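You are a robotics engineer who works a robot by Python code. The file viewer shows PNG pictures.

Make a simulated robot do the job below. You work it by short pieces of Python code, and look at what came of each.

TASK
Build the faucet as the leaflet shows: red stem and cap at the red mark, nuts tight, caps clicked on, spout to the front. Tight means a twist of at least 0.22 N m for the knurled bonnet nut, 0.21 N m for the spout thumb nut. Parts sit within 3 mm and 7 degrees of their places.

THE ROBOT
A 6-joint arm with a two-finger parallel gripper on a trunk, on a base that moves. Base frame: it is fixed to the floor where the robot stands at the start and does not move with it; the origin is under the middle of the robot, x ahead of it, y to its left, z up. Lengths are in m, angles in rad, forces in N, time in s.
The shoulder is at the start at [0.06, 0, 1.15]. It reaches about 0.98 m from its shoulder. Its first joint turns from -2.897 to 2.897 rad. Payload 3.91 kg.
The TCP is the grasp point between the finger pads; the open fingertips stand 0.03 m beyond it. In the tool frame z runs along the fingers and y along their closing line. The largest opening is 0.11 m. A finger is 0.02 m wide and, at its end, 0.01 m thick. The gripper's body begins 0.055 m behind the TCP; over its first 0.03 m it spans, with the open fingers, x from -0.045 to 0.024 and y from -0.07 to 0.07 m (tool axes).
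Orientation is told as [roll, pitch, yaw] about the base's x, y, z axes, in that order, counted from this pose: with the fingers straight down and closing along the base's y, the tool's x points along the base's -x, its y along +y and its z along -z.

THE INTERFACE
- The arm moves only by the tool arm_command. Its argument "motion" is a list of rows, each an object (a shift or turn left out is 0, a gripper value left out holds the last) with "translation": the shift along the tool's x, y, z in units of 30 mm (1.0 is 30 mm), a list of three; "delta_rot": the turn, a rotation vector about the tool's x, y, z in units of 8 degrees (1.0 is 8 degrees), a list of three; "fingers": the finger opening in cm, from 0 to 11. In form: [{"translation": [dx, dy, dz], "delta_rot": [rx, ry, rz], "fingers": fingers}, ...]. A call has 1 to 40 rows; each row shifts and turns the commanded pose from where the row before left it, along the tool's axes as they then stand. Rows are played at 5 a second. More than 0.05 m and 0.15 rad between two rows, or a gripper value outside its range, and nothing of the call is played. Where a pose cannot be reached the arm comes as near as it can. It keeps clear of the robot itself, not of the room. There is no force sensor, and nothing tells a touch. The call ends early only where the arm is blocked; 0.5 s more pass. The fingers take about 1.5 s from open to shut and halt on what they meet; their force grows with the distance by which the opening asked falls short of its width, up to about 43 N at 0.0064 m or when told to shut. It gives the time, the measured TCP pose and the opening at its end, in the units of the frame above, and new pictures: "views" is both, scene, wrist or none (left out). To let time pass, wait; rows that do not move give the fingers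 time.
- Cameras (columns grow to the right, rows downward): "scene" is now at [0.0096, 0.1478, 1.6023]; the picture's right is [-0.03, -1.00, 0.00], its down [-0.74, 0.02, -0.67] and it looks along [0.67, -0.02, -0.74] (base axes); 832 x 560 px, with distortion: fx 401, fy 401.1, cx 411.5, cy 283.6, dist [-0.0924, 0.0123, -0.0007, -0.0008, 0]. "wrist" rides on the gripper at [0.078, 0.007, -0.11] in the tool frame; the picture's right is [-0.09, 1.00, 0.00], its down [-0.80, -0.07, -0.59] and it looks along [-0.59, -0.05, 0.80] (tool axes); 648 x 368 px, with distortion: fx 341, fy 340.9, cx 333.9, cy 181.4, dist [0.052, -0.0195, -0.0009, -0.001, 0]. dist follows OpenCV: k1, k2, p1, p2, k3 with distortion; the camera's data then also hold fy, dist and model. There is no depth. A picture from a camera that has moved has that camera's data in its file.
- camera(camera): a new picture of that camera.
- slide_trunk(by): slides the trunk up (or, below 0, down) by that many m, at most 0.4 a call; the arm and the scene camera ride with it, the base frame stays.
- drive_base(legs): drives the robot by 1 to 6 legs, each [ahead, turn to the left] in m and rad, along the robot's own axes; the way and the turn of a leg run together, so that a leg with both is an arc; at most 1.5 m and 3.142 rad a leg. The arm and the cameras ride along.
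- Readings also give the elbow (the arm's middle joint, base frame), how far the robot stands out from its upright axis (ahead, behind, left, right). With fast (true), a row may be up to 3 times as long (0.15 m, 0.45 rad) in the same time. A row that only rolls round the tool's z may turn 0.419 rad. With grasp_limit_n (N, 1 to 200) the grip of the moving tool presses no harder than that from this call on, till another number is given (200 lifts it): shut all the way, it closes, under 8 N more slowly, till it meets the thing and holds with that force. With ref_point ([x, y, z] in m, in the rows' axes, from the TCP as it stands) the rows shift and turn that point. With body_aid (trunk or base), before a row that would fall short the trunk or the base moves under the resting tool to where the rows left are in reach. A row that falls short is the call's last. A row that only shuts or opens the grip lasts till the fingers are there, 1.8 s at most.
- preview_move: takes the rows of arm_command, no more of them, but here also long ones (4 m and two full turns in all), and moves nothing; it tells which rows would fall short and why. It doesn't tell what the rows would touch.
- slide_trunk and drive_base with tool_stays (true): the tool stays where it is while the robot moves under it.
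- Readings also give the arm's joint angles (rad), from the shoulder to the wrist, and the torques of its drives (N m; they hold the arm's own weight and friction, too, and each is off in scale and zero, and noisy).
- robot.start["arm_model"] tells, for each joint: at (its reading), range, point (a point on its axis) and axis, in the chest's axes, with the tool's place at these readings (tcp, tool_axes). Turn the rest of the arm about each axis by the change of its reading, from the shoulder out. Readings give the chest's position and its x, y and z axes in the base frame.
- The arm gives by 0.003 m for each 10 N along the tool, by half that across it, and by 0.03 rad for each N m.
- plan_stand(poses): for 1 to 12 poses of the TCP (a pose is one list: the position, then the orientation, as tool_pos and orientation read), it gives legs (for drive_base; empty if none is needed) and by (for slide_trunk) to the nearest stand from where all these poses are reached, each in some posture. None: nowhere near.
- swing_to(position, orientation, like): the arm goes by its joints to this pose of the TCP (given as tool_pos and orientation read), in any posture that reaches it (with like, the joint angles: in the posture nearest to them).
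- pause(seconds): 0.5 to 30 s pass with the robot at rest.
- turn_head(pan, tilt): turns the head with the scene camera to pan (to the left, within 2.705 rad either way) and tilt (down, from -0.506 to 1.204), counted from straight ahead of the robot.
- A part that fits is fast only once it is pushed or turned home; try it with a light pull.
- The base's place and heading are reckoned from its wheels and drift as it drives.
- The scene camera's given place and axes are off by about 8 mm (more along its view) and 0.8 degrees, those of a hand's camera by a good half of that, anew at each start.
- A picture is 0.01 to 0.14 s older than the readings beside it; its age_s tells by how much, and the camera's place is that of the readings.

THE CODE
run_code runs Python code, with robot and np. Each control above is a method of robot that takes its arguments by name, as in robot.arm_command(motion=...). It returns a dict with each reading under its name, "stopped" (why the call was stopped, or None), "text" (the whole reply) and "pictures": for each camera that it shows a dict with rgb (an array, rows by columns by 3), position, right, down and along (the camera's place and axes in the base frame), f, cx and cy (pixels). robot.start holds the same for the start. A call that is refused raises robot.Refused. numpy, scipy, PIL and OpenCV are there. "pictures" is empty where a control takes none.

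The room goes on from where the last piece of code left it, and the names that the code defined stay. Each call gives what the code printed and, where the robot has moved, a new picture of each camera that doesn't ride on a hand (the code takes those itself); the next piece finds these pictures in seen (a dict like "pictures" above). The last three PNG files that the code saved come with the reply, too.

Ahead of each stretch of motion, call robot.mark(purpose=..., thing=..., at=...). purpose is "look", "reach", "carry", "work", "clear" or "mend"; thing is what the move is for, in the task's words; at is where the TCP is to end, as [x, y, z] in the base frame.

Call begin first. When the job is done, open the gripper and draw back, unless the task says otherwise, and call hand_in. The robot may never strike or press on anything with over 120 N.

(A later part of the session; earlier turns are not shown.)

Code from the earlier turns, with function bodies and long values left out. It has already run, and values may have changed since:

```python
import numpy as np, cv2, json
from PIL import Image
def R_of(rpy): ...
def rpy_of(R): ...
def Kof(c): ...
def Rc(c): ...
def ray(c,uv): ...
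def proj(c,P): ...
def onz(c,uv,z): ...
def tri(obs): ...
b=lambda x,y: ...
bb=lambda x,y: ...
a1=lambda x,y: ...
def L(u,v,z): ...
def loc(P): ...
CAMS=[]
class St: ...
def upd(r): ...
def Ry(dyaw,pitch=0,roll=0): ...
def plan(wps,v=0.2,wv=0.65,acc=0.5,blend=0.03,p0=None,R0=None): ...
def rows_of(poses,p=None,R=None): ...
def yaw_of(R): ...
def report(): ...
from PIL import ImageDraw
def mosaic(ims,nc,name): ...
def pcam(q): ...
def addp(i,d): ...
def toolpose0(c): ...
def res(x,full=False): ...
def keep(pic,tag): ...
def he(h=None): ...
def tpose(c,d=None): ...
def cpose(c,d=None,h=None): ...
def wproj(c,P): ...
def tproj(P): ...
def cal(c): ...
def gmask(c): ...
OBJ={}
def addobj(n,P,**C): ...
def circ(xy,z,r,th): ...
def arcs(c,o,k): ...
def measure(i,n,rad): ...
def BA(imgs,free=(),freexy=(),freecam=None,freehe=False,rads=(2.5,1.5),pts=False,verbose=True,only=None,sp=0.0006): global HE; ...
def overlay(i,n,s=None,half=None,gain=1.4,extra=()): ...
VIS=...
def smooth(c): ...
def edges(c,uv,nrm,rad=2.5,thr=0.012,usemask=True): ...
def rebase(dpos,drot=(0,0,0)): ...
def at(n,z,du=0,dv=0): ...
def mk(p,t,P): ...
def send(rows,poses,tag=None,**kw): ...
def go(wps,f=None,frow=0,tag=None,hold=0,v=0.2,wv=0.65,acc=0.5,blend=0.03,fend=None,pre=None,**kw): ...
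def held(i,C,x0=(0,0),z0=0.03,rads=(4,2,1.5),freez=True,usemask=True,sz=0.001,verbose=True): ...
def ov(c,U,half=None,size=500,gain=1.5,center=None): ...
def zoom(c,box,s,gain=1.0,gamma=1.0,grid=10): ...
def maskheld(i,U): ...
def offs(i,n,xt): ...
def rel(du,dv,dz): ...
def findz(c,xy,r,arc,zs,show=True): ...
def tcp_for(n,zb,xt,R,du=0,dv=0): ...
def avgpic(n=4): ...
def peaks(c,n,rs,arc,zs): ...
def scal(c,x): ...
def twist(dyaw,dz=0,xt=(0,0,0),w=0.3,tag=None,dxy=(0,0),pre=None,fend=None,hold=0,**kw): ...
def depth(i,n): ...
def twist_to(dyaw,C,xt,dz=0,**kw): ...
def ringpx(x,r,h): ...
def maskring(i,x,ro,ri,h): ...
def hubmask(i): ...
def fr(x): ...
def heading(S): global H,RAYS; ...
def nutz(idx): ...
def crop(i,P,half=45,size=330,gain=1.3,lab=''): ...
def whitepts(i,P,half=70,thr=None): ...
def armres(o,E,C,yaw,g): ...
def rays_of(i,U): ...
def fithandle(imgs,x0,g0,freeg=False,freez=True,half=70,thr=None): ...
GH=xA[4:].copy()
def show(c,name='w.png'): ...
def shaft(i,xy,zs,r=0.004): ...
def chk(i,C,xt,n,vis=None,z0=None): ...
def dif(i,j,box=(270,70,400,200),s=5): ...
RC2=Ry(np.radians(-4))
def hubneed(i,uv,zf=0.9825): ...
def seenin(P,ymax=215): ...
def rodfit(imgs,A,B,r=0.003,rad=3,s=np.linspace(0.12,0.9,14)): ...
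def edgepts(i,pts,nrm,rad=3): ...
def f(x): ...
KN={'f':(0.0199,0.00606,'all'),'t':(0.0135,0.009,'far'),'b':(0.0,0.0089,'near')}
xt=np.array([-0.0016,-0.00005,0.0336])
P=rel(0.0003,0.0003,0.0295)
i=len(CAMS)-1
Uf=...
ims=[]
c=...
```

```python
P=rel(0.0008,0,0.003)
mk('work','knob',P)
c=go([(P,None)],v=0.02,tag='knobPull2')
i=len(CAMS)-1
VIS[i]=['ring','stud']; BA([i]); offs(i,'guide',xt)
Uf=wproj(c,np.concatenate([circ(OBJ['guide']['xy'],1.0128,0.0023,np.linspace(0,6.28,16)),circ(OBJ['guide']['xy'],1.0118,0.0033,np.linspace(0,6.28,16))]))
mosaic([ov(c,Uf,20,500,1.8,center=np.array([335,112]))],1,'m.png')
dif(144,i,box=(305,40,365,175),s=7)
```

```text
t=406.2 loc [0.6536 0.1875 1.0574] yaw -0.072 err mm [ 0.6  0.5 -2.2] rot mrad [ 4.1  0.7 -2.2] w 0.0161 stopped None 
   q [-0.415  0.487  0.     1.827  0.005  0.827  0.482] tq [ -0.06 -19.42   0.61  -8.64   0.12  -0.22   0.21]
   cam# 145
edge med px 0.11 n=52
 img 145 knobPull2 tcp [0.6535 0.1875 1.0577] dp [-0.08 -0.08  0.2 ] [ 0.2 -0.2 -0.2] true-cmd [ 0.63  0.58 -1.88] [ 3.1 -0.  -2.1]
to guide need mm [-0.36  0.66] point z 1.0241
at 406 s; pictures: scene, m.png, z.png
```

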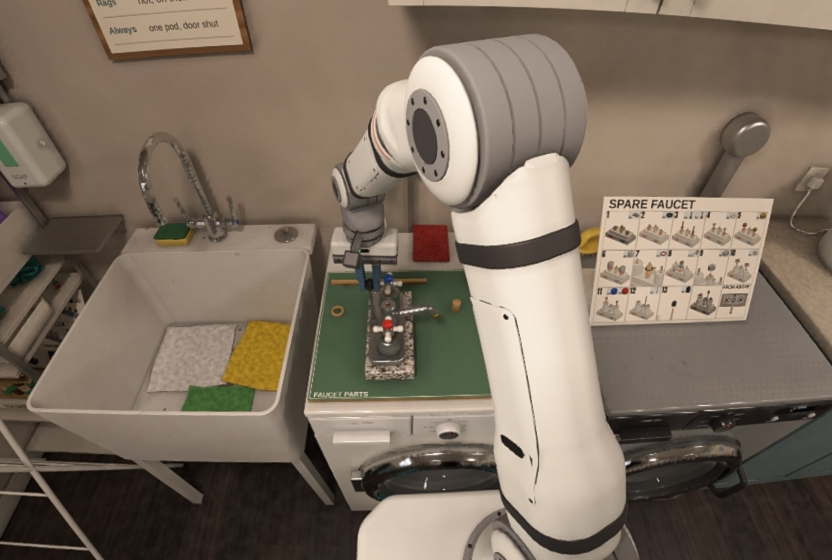

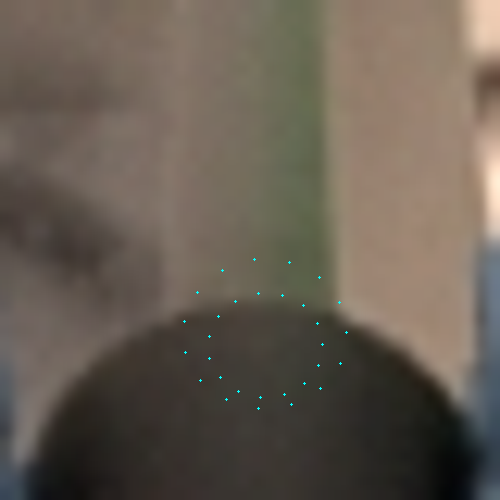

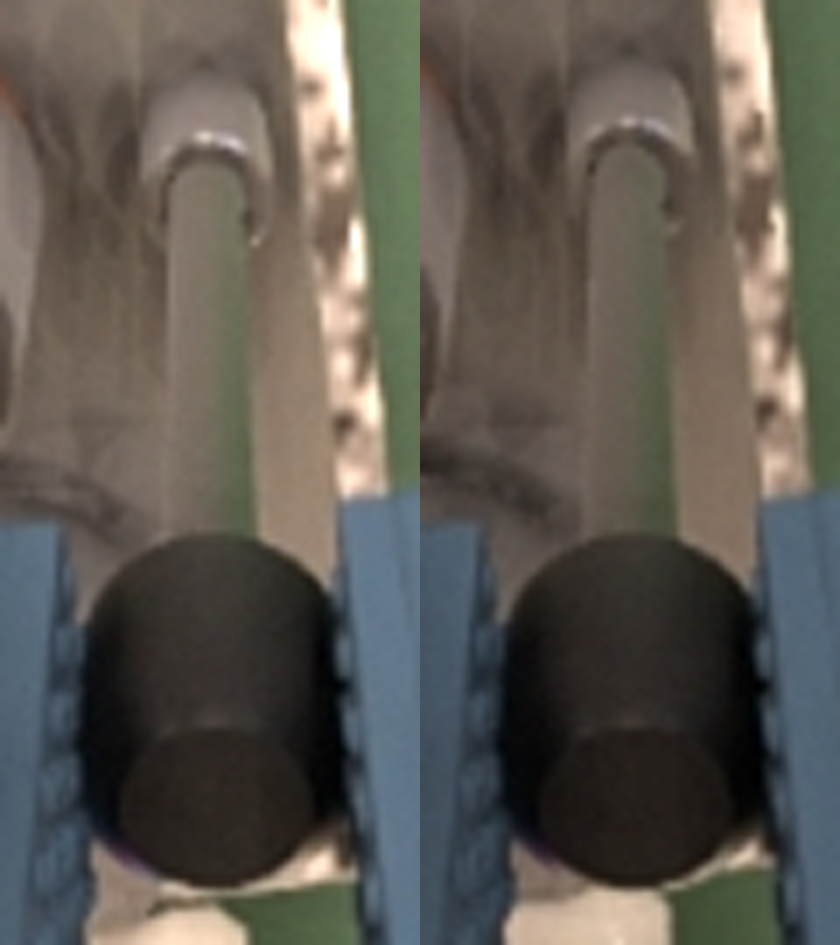

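```python
P=rel(-0.0003,0.0003,-0.0222)
mk('work','lift rod',P)
c=go([(P,None)],v=0.025,tag='rodBack')
i=len(CAMS)-1
VIS[i]=['ring','stud']; BA([i]); offs(i,'guide',xt)
dif(143,i,box=(305,40,365,175),s=7)
```

```text
t=407.8 loc [0.6536 0.1871 1.0398] yaw -0.072 err mm [ 0.9 -0.2  2.4] rot mrad [ 4.  -0.3 -2.2] w 0.0161 stopped None 
   q [-0.415  0.517  0.     1.841  0.005  0.78   0.482] tq [ -0.39 -16.78   0.62  -6.04   0.18  -0.36   0.21]
   cam# 146
edge med px 0.10 n=55
 img 146 rodBack tcp [0.6531 0.1878 1.0388] dp [-0.19  0.44 -0.64] [-0.2  0.  -0.3] true-cmd [0.5  0.49 1.41] [ 3.5 -2.  -2.2]
to guide need mm [0.   0.44] point z 1.0052
at 408 s; pictures: scene, z.png
```

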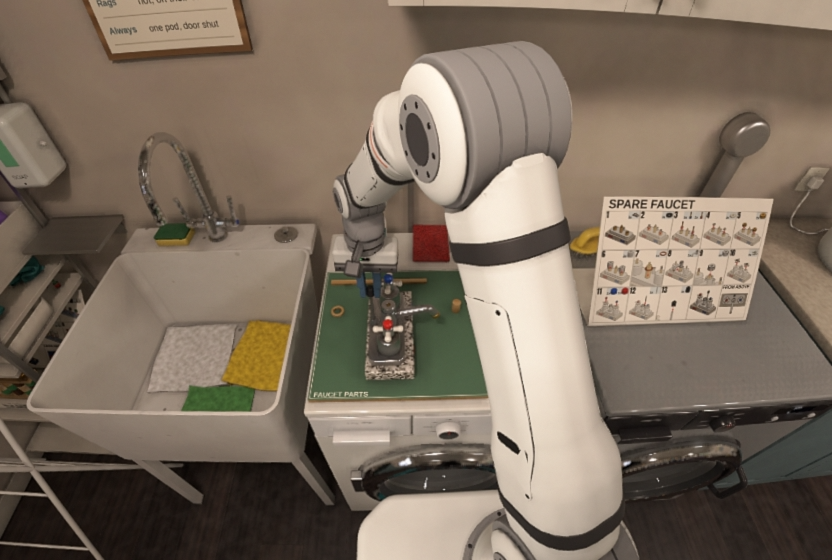

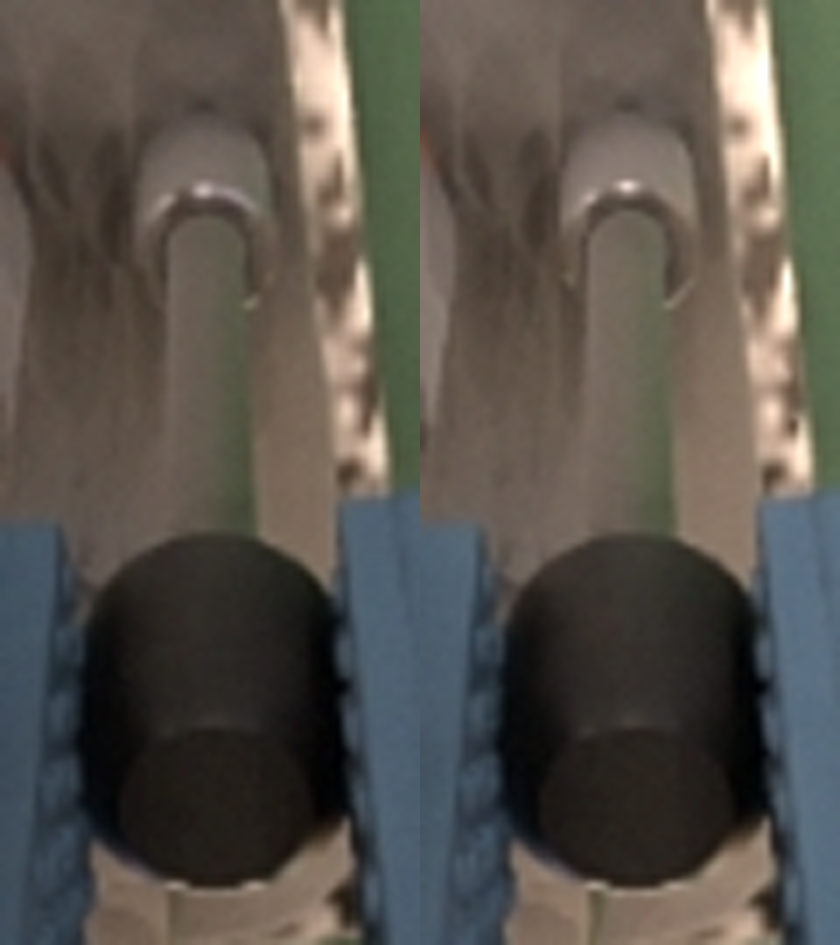

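```python
mk('clear','knob',rel(0,0,0.045))
c=go([(rel(0,0,0.045),None)],pre=3.4,v=0.08,tag='knobRel')
i=len(CAMS)-1
VIS[i]=['ring','stud']; BA([i]); show(c)
addobj('knobOn',np.r_[OBJ['guide']['xy'],0],f=(1.0072+0.0199,0.00606,'all'),t=(1.0072+0.0135,0.009,'far'),b=(1.0072,0.0089,'near'))
im0=overlay(i,'knobOn',500,gain=2)
VIS[i]=['knobOn']; BA([i],freexy=['knobOn'],freecam=[],only=['knobOn'],rads=(5,2.5,1.5))
print('guide',loc(at('guide',0)))
mosaic([im0,overlay(i,'knobOn',500,gain=2)],2,'m.png')
```

```text
t=409.9 loc [0.6519 0.1874 1.0804] yaw -0.071 err mm [-0.7  0.1 -2. ] rot mrad [ 3.9 -1.3 -1.2] w 0.0338 stopped None 
   q [-0.417  0.452  0.     1.812  0.003  0.874  0.483] tq [  0.26 -17.99   0.65  -8.43   0.2   -0.24   0.16]
   cam# 147
edge med px 0.09 n=48
 img 147 knobRel tcp [0.6529 0.1881 1.0808] dp [0.13 0.58 0.19] [ 0.4 -0.4 -0.2] true-cmd [ 0.25  0.84 -1.61] [ 3.2 -2.  -2.8]
edge med px 0.34 n=69
  knobOn [0.6543 0.1881] sd [0.1  0.11] {'f': (1.0271, 6.06), 't': (1.0207, 9.0), 'b': (1.0072, 8.9)}
guide [0.6548 0.1881 0.    ]
at 410 s; pictures: scene, w.png, m.png
```

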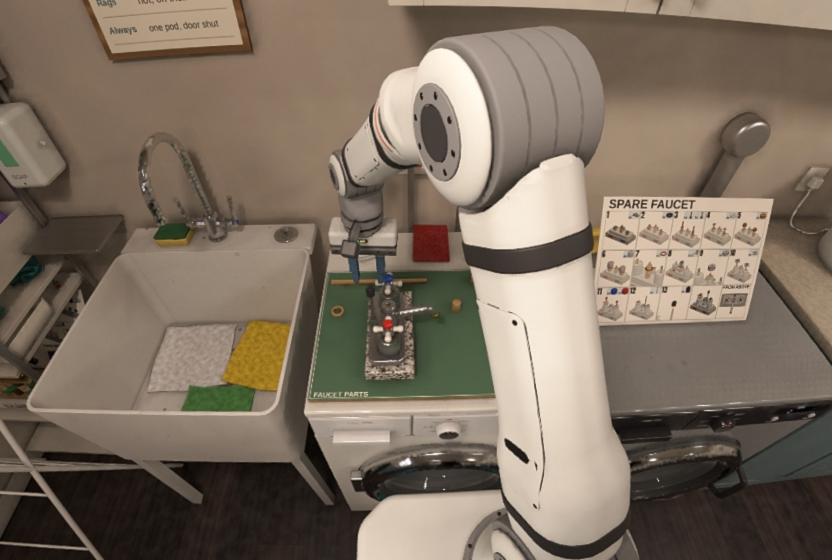

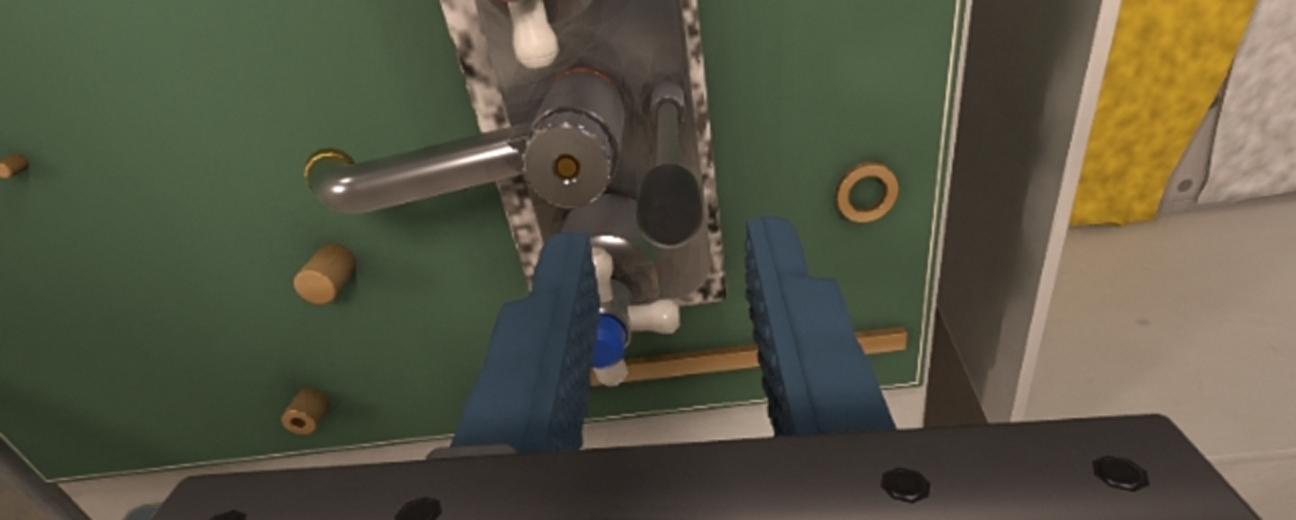

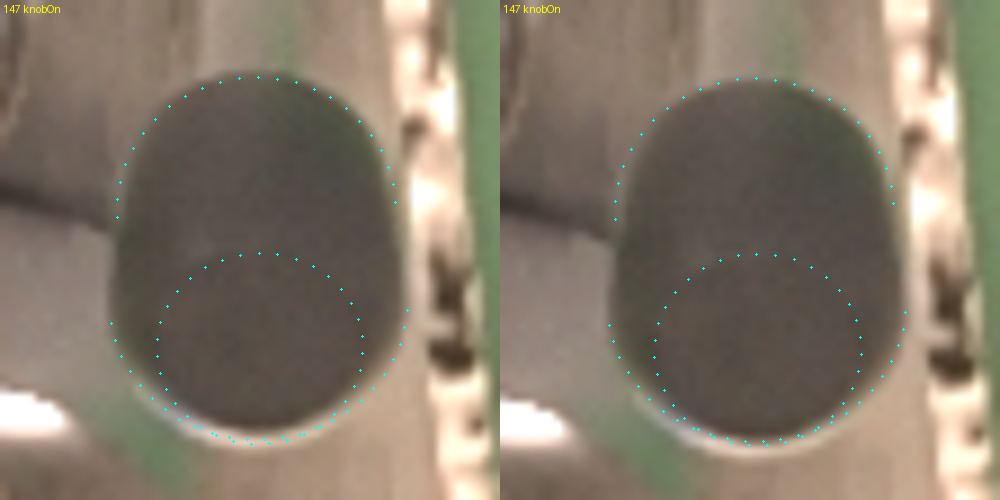

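```python
P=L(0.575,0.154,1.17)
mk('clear','faucet',P)
c=go([(rel(-0.005,-0.002,0.03),None),(P,RC2)],f=8.0,frow=1,tag='final',blend=0.03)
i=len(CAMS)-1; show(c)
VIS[i]=['ring','stud']; BA([i])
for nm,xy in (('red',(0.5936,0.1554)),('blue',(0.7142,0.1538))):
    xh,UH=fithandle([i],[xy[0],xy[1],0.9733,np.radians(-0.8)],GH,freez=False,half=45)
zoom(c,(230,10,430,200),5,1.3).save('z.png')
```

```text
t=411.6 loc [0.5748 0.1539 1.1691] yaw -0.071 err mm [-0.2 -0.1 -0.9] rot mrad [ 3.9 -1.3 -1.2] w 0.0805 stopped None 
   q [-0.415  0.155  0.     1.976  0.003  1.007  0.483] tq [  0.62 -13.08   0.6   -8.73   0.28  -0.21   0.11]
   cam# 148
edge med px 0.51 n=12
 img 148 final tcp [0.5754 0.153  1.1688] dp [-0.19 -0.3  -0.09] [-0.2  0.1 -0.1] true-cmd [ 0.37 -0.97 -1.22] [ 3.  -1.  -1.4]
handle [0.5928 0.1542 0.9733] yaw deg -1.2 g [ 4.48  6.31 23.75] n [159] med mm 0.11
handle [0.7135 0.1529 0.9733] yaw deg -4.8 g [ 4.48  6.31 23.75] n [122] med mm 0.16
at 412 s; pictures: scene, w.png, z.png
```

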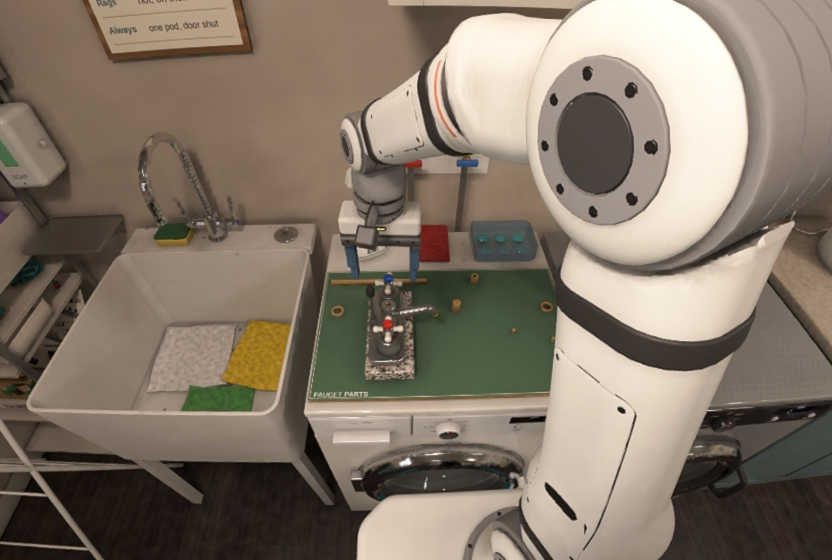

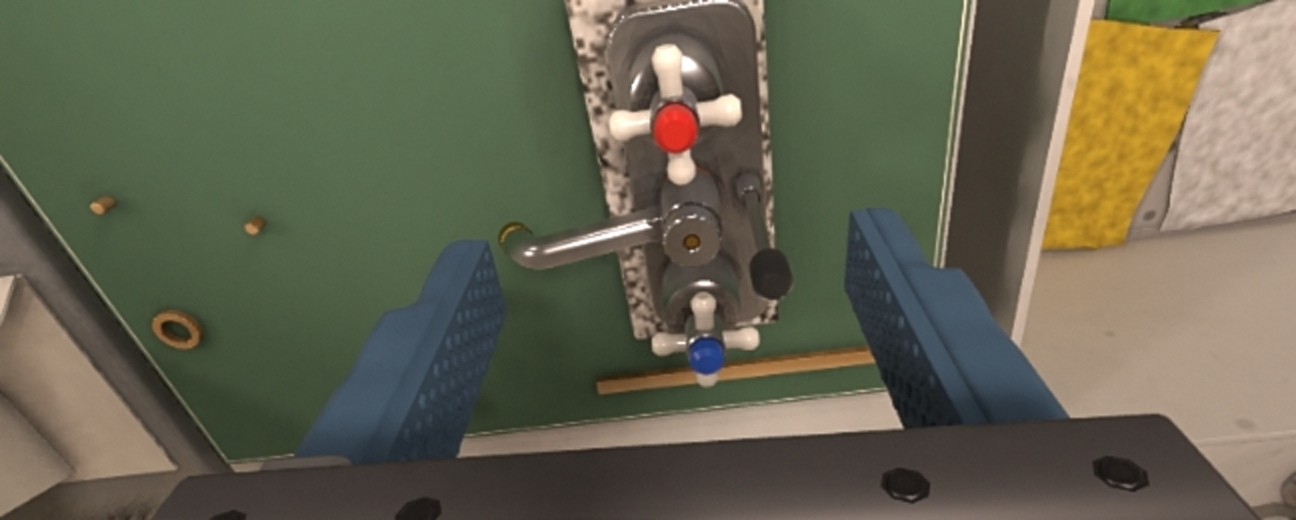

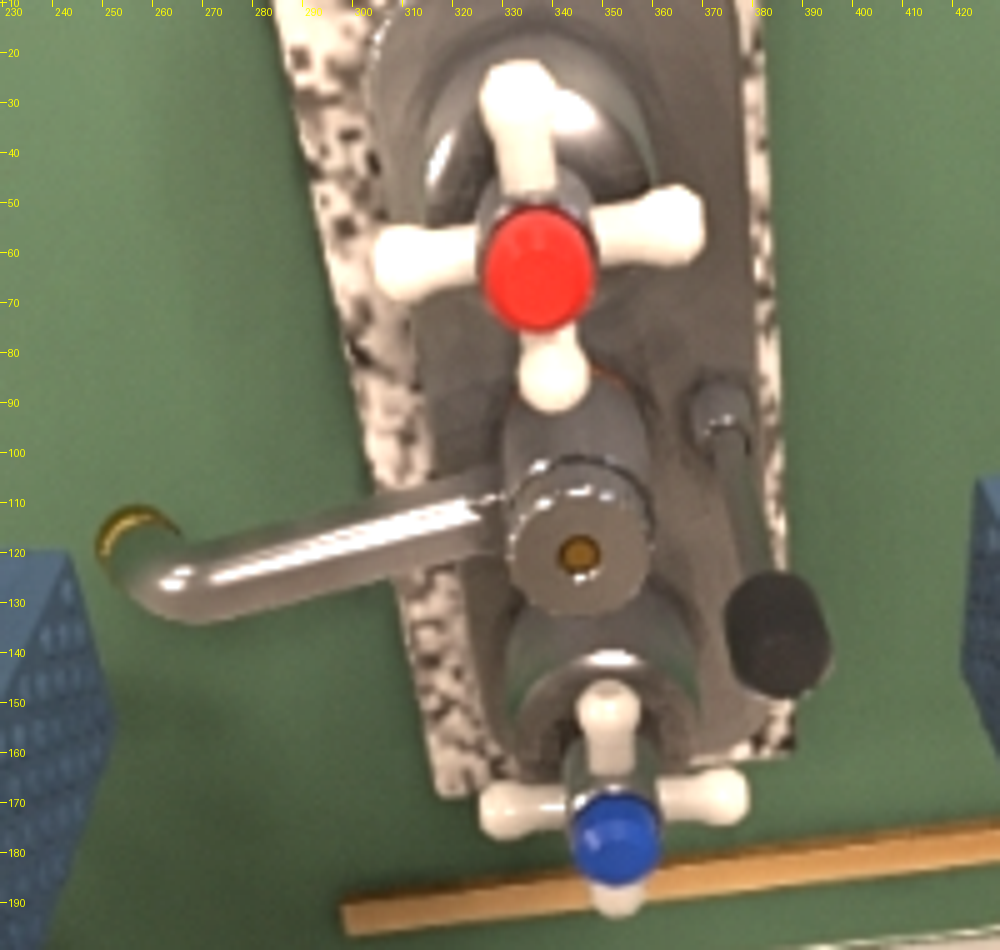

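```python
VIS[148]=['stud']
for ims_ in ([128],[131],[134],[140],[147],[148]):
    print(ims_,end=' '); xh,UH=fithandle(ims_,[0.7142,0.1538,0.9733,np.radians(-3)],GH,freez=False,half=60 if ims_[0]>133 else 80)
print('blue multi'); xb_,UB_=fithandle([134,140,147,148],[0.7142,0.1538,0.9733,np.radians(-3)],GH,freez=True,half=60)
print('red multi'); xr_,UR_=fithandle([136,141,147,148],[0.5936,0.1554,0.9733,np.radians(-1)],GH,freez=True,half=60)
c=CAMS[148]
addobj('capR',L(0.5936,0.1554,0),t=(0.9825+0.0084,0.0089,'far'),b=(0.9825,0.0089,'near'))
addobj('capB',L(0.7142,0.1538,0),t=(0.9825+0.0084,0.0089,'far'),b=(0.9825,0.0089,'near'))
mosaic([overlay(148,'capR',330),overlay(148,'capB',330),overlay(148,'knobOn',330,gain=2),overlay(148,'stud',330),ov(CAMS[148],UB_[3],36,330,1.2),ov(CAMS[147],UB_[2],45,330,1.2),ov(CAMS[148],UR_[3],42,330,1.2),overlay(148,'guide',330)],4,'m.png')
```

```text
[128] handle [0.7138 0.1539 0.9733] yaw deg -4.9 g [ 4.48  6.31 23.75] n [232] med mm 0.26
[131] handle [0.7156 0.1534 0.9733] yaw deg -4.6 g [ 4.48  6.31 23.75] n [261] med mm 0.33
[134] handle [0.7141 0.1533 0.9733] yaw deg -4.5 g [ 4.48  6.31 23.75] n [127] med mm 0.19
[140] handle [0.7141 0.1531 0.9733] yaw deg -5.0 g [ 4.48  6.31 23.75] n [108] med mm 0.23
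[147] handle [0.7141 0.1537 0.9733] yaw deg -5.3 g [ 4.48  6.31 23.75] n [99] med mm 0.25
[148] handle [0.7135 0.1529 0.9733] yaw deg -4.8 g [ 4.48  6.31 23.75] n [121] med mm 0.17
blue multi
handle [0.7143 0.153  0.9726] yaw deg -4.8 g [ 4.48  6.31 23.75] n [128, 109, 98, 118] med mm 0.27
red multi
handle [0.5932 0.1545 0.9715] yaw deg -1.1 g [ 4.48  6.31 23.75] n [63, 78, 70, 158] med mm 0.23
at 412 s; pictures: m.png
```

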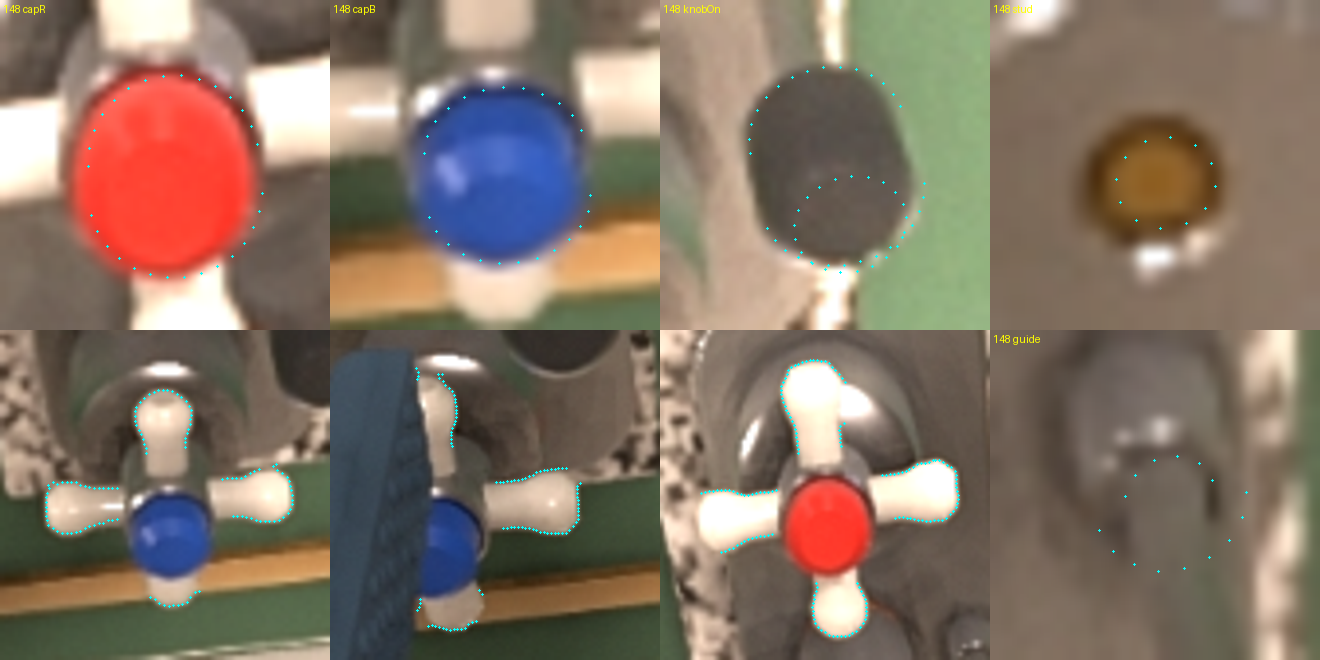

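Request:
hand_in()

```text
Handed in.
```

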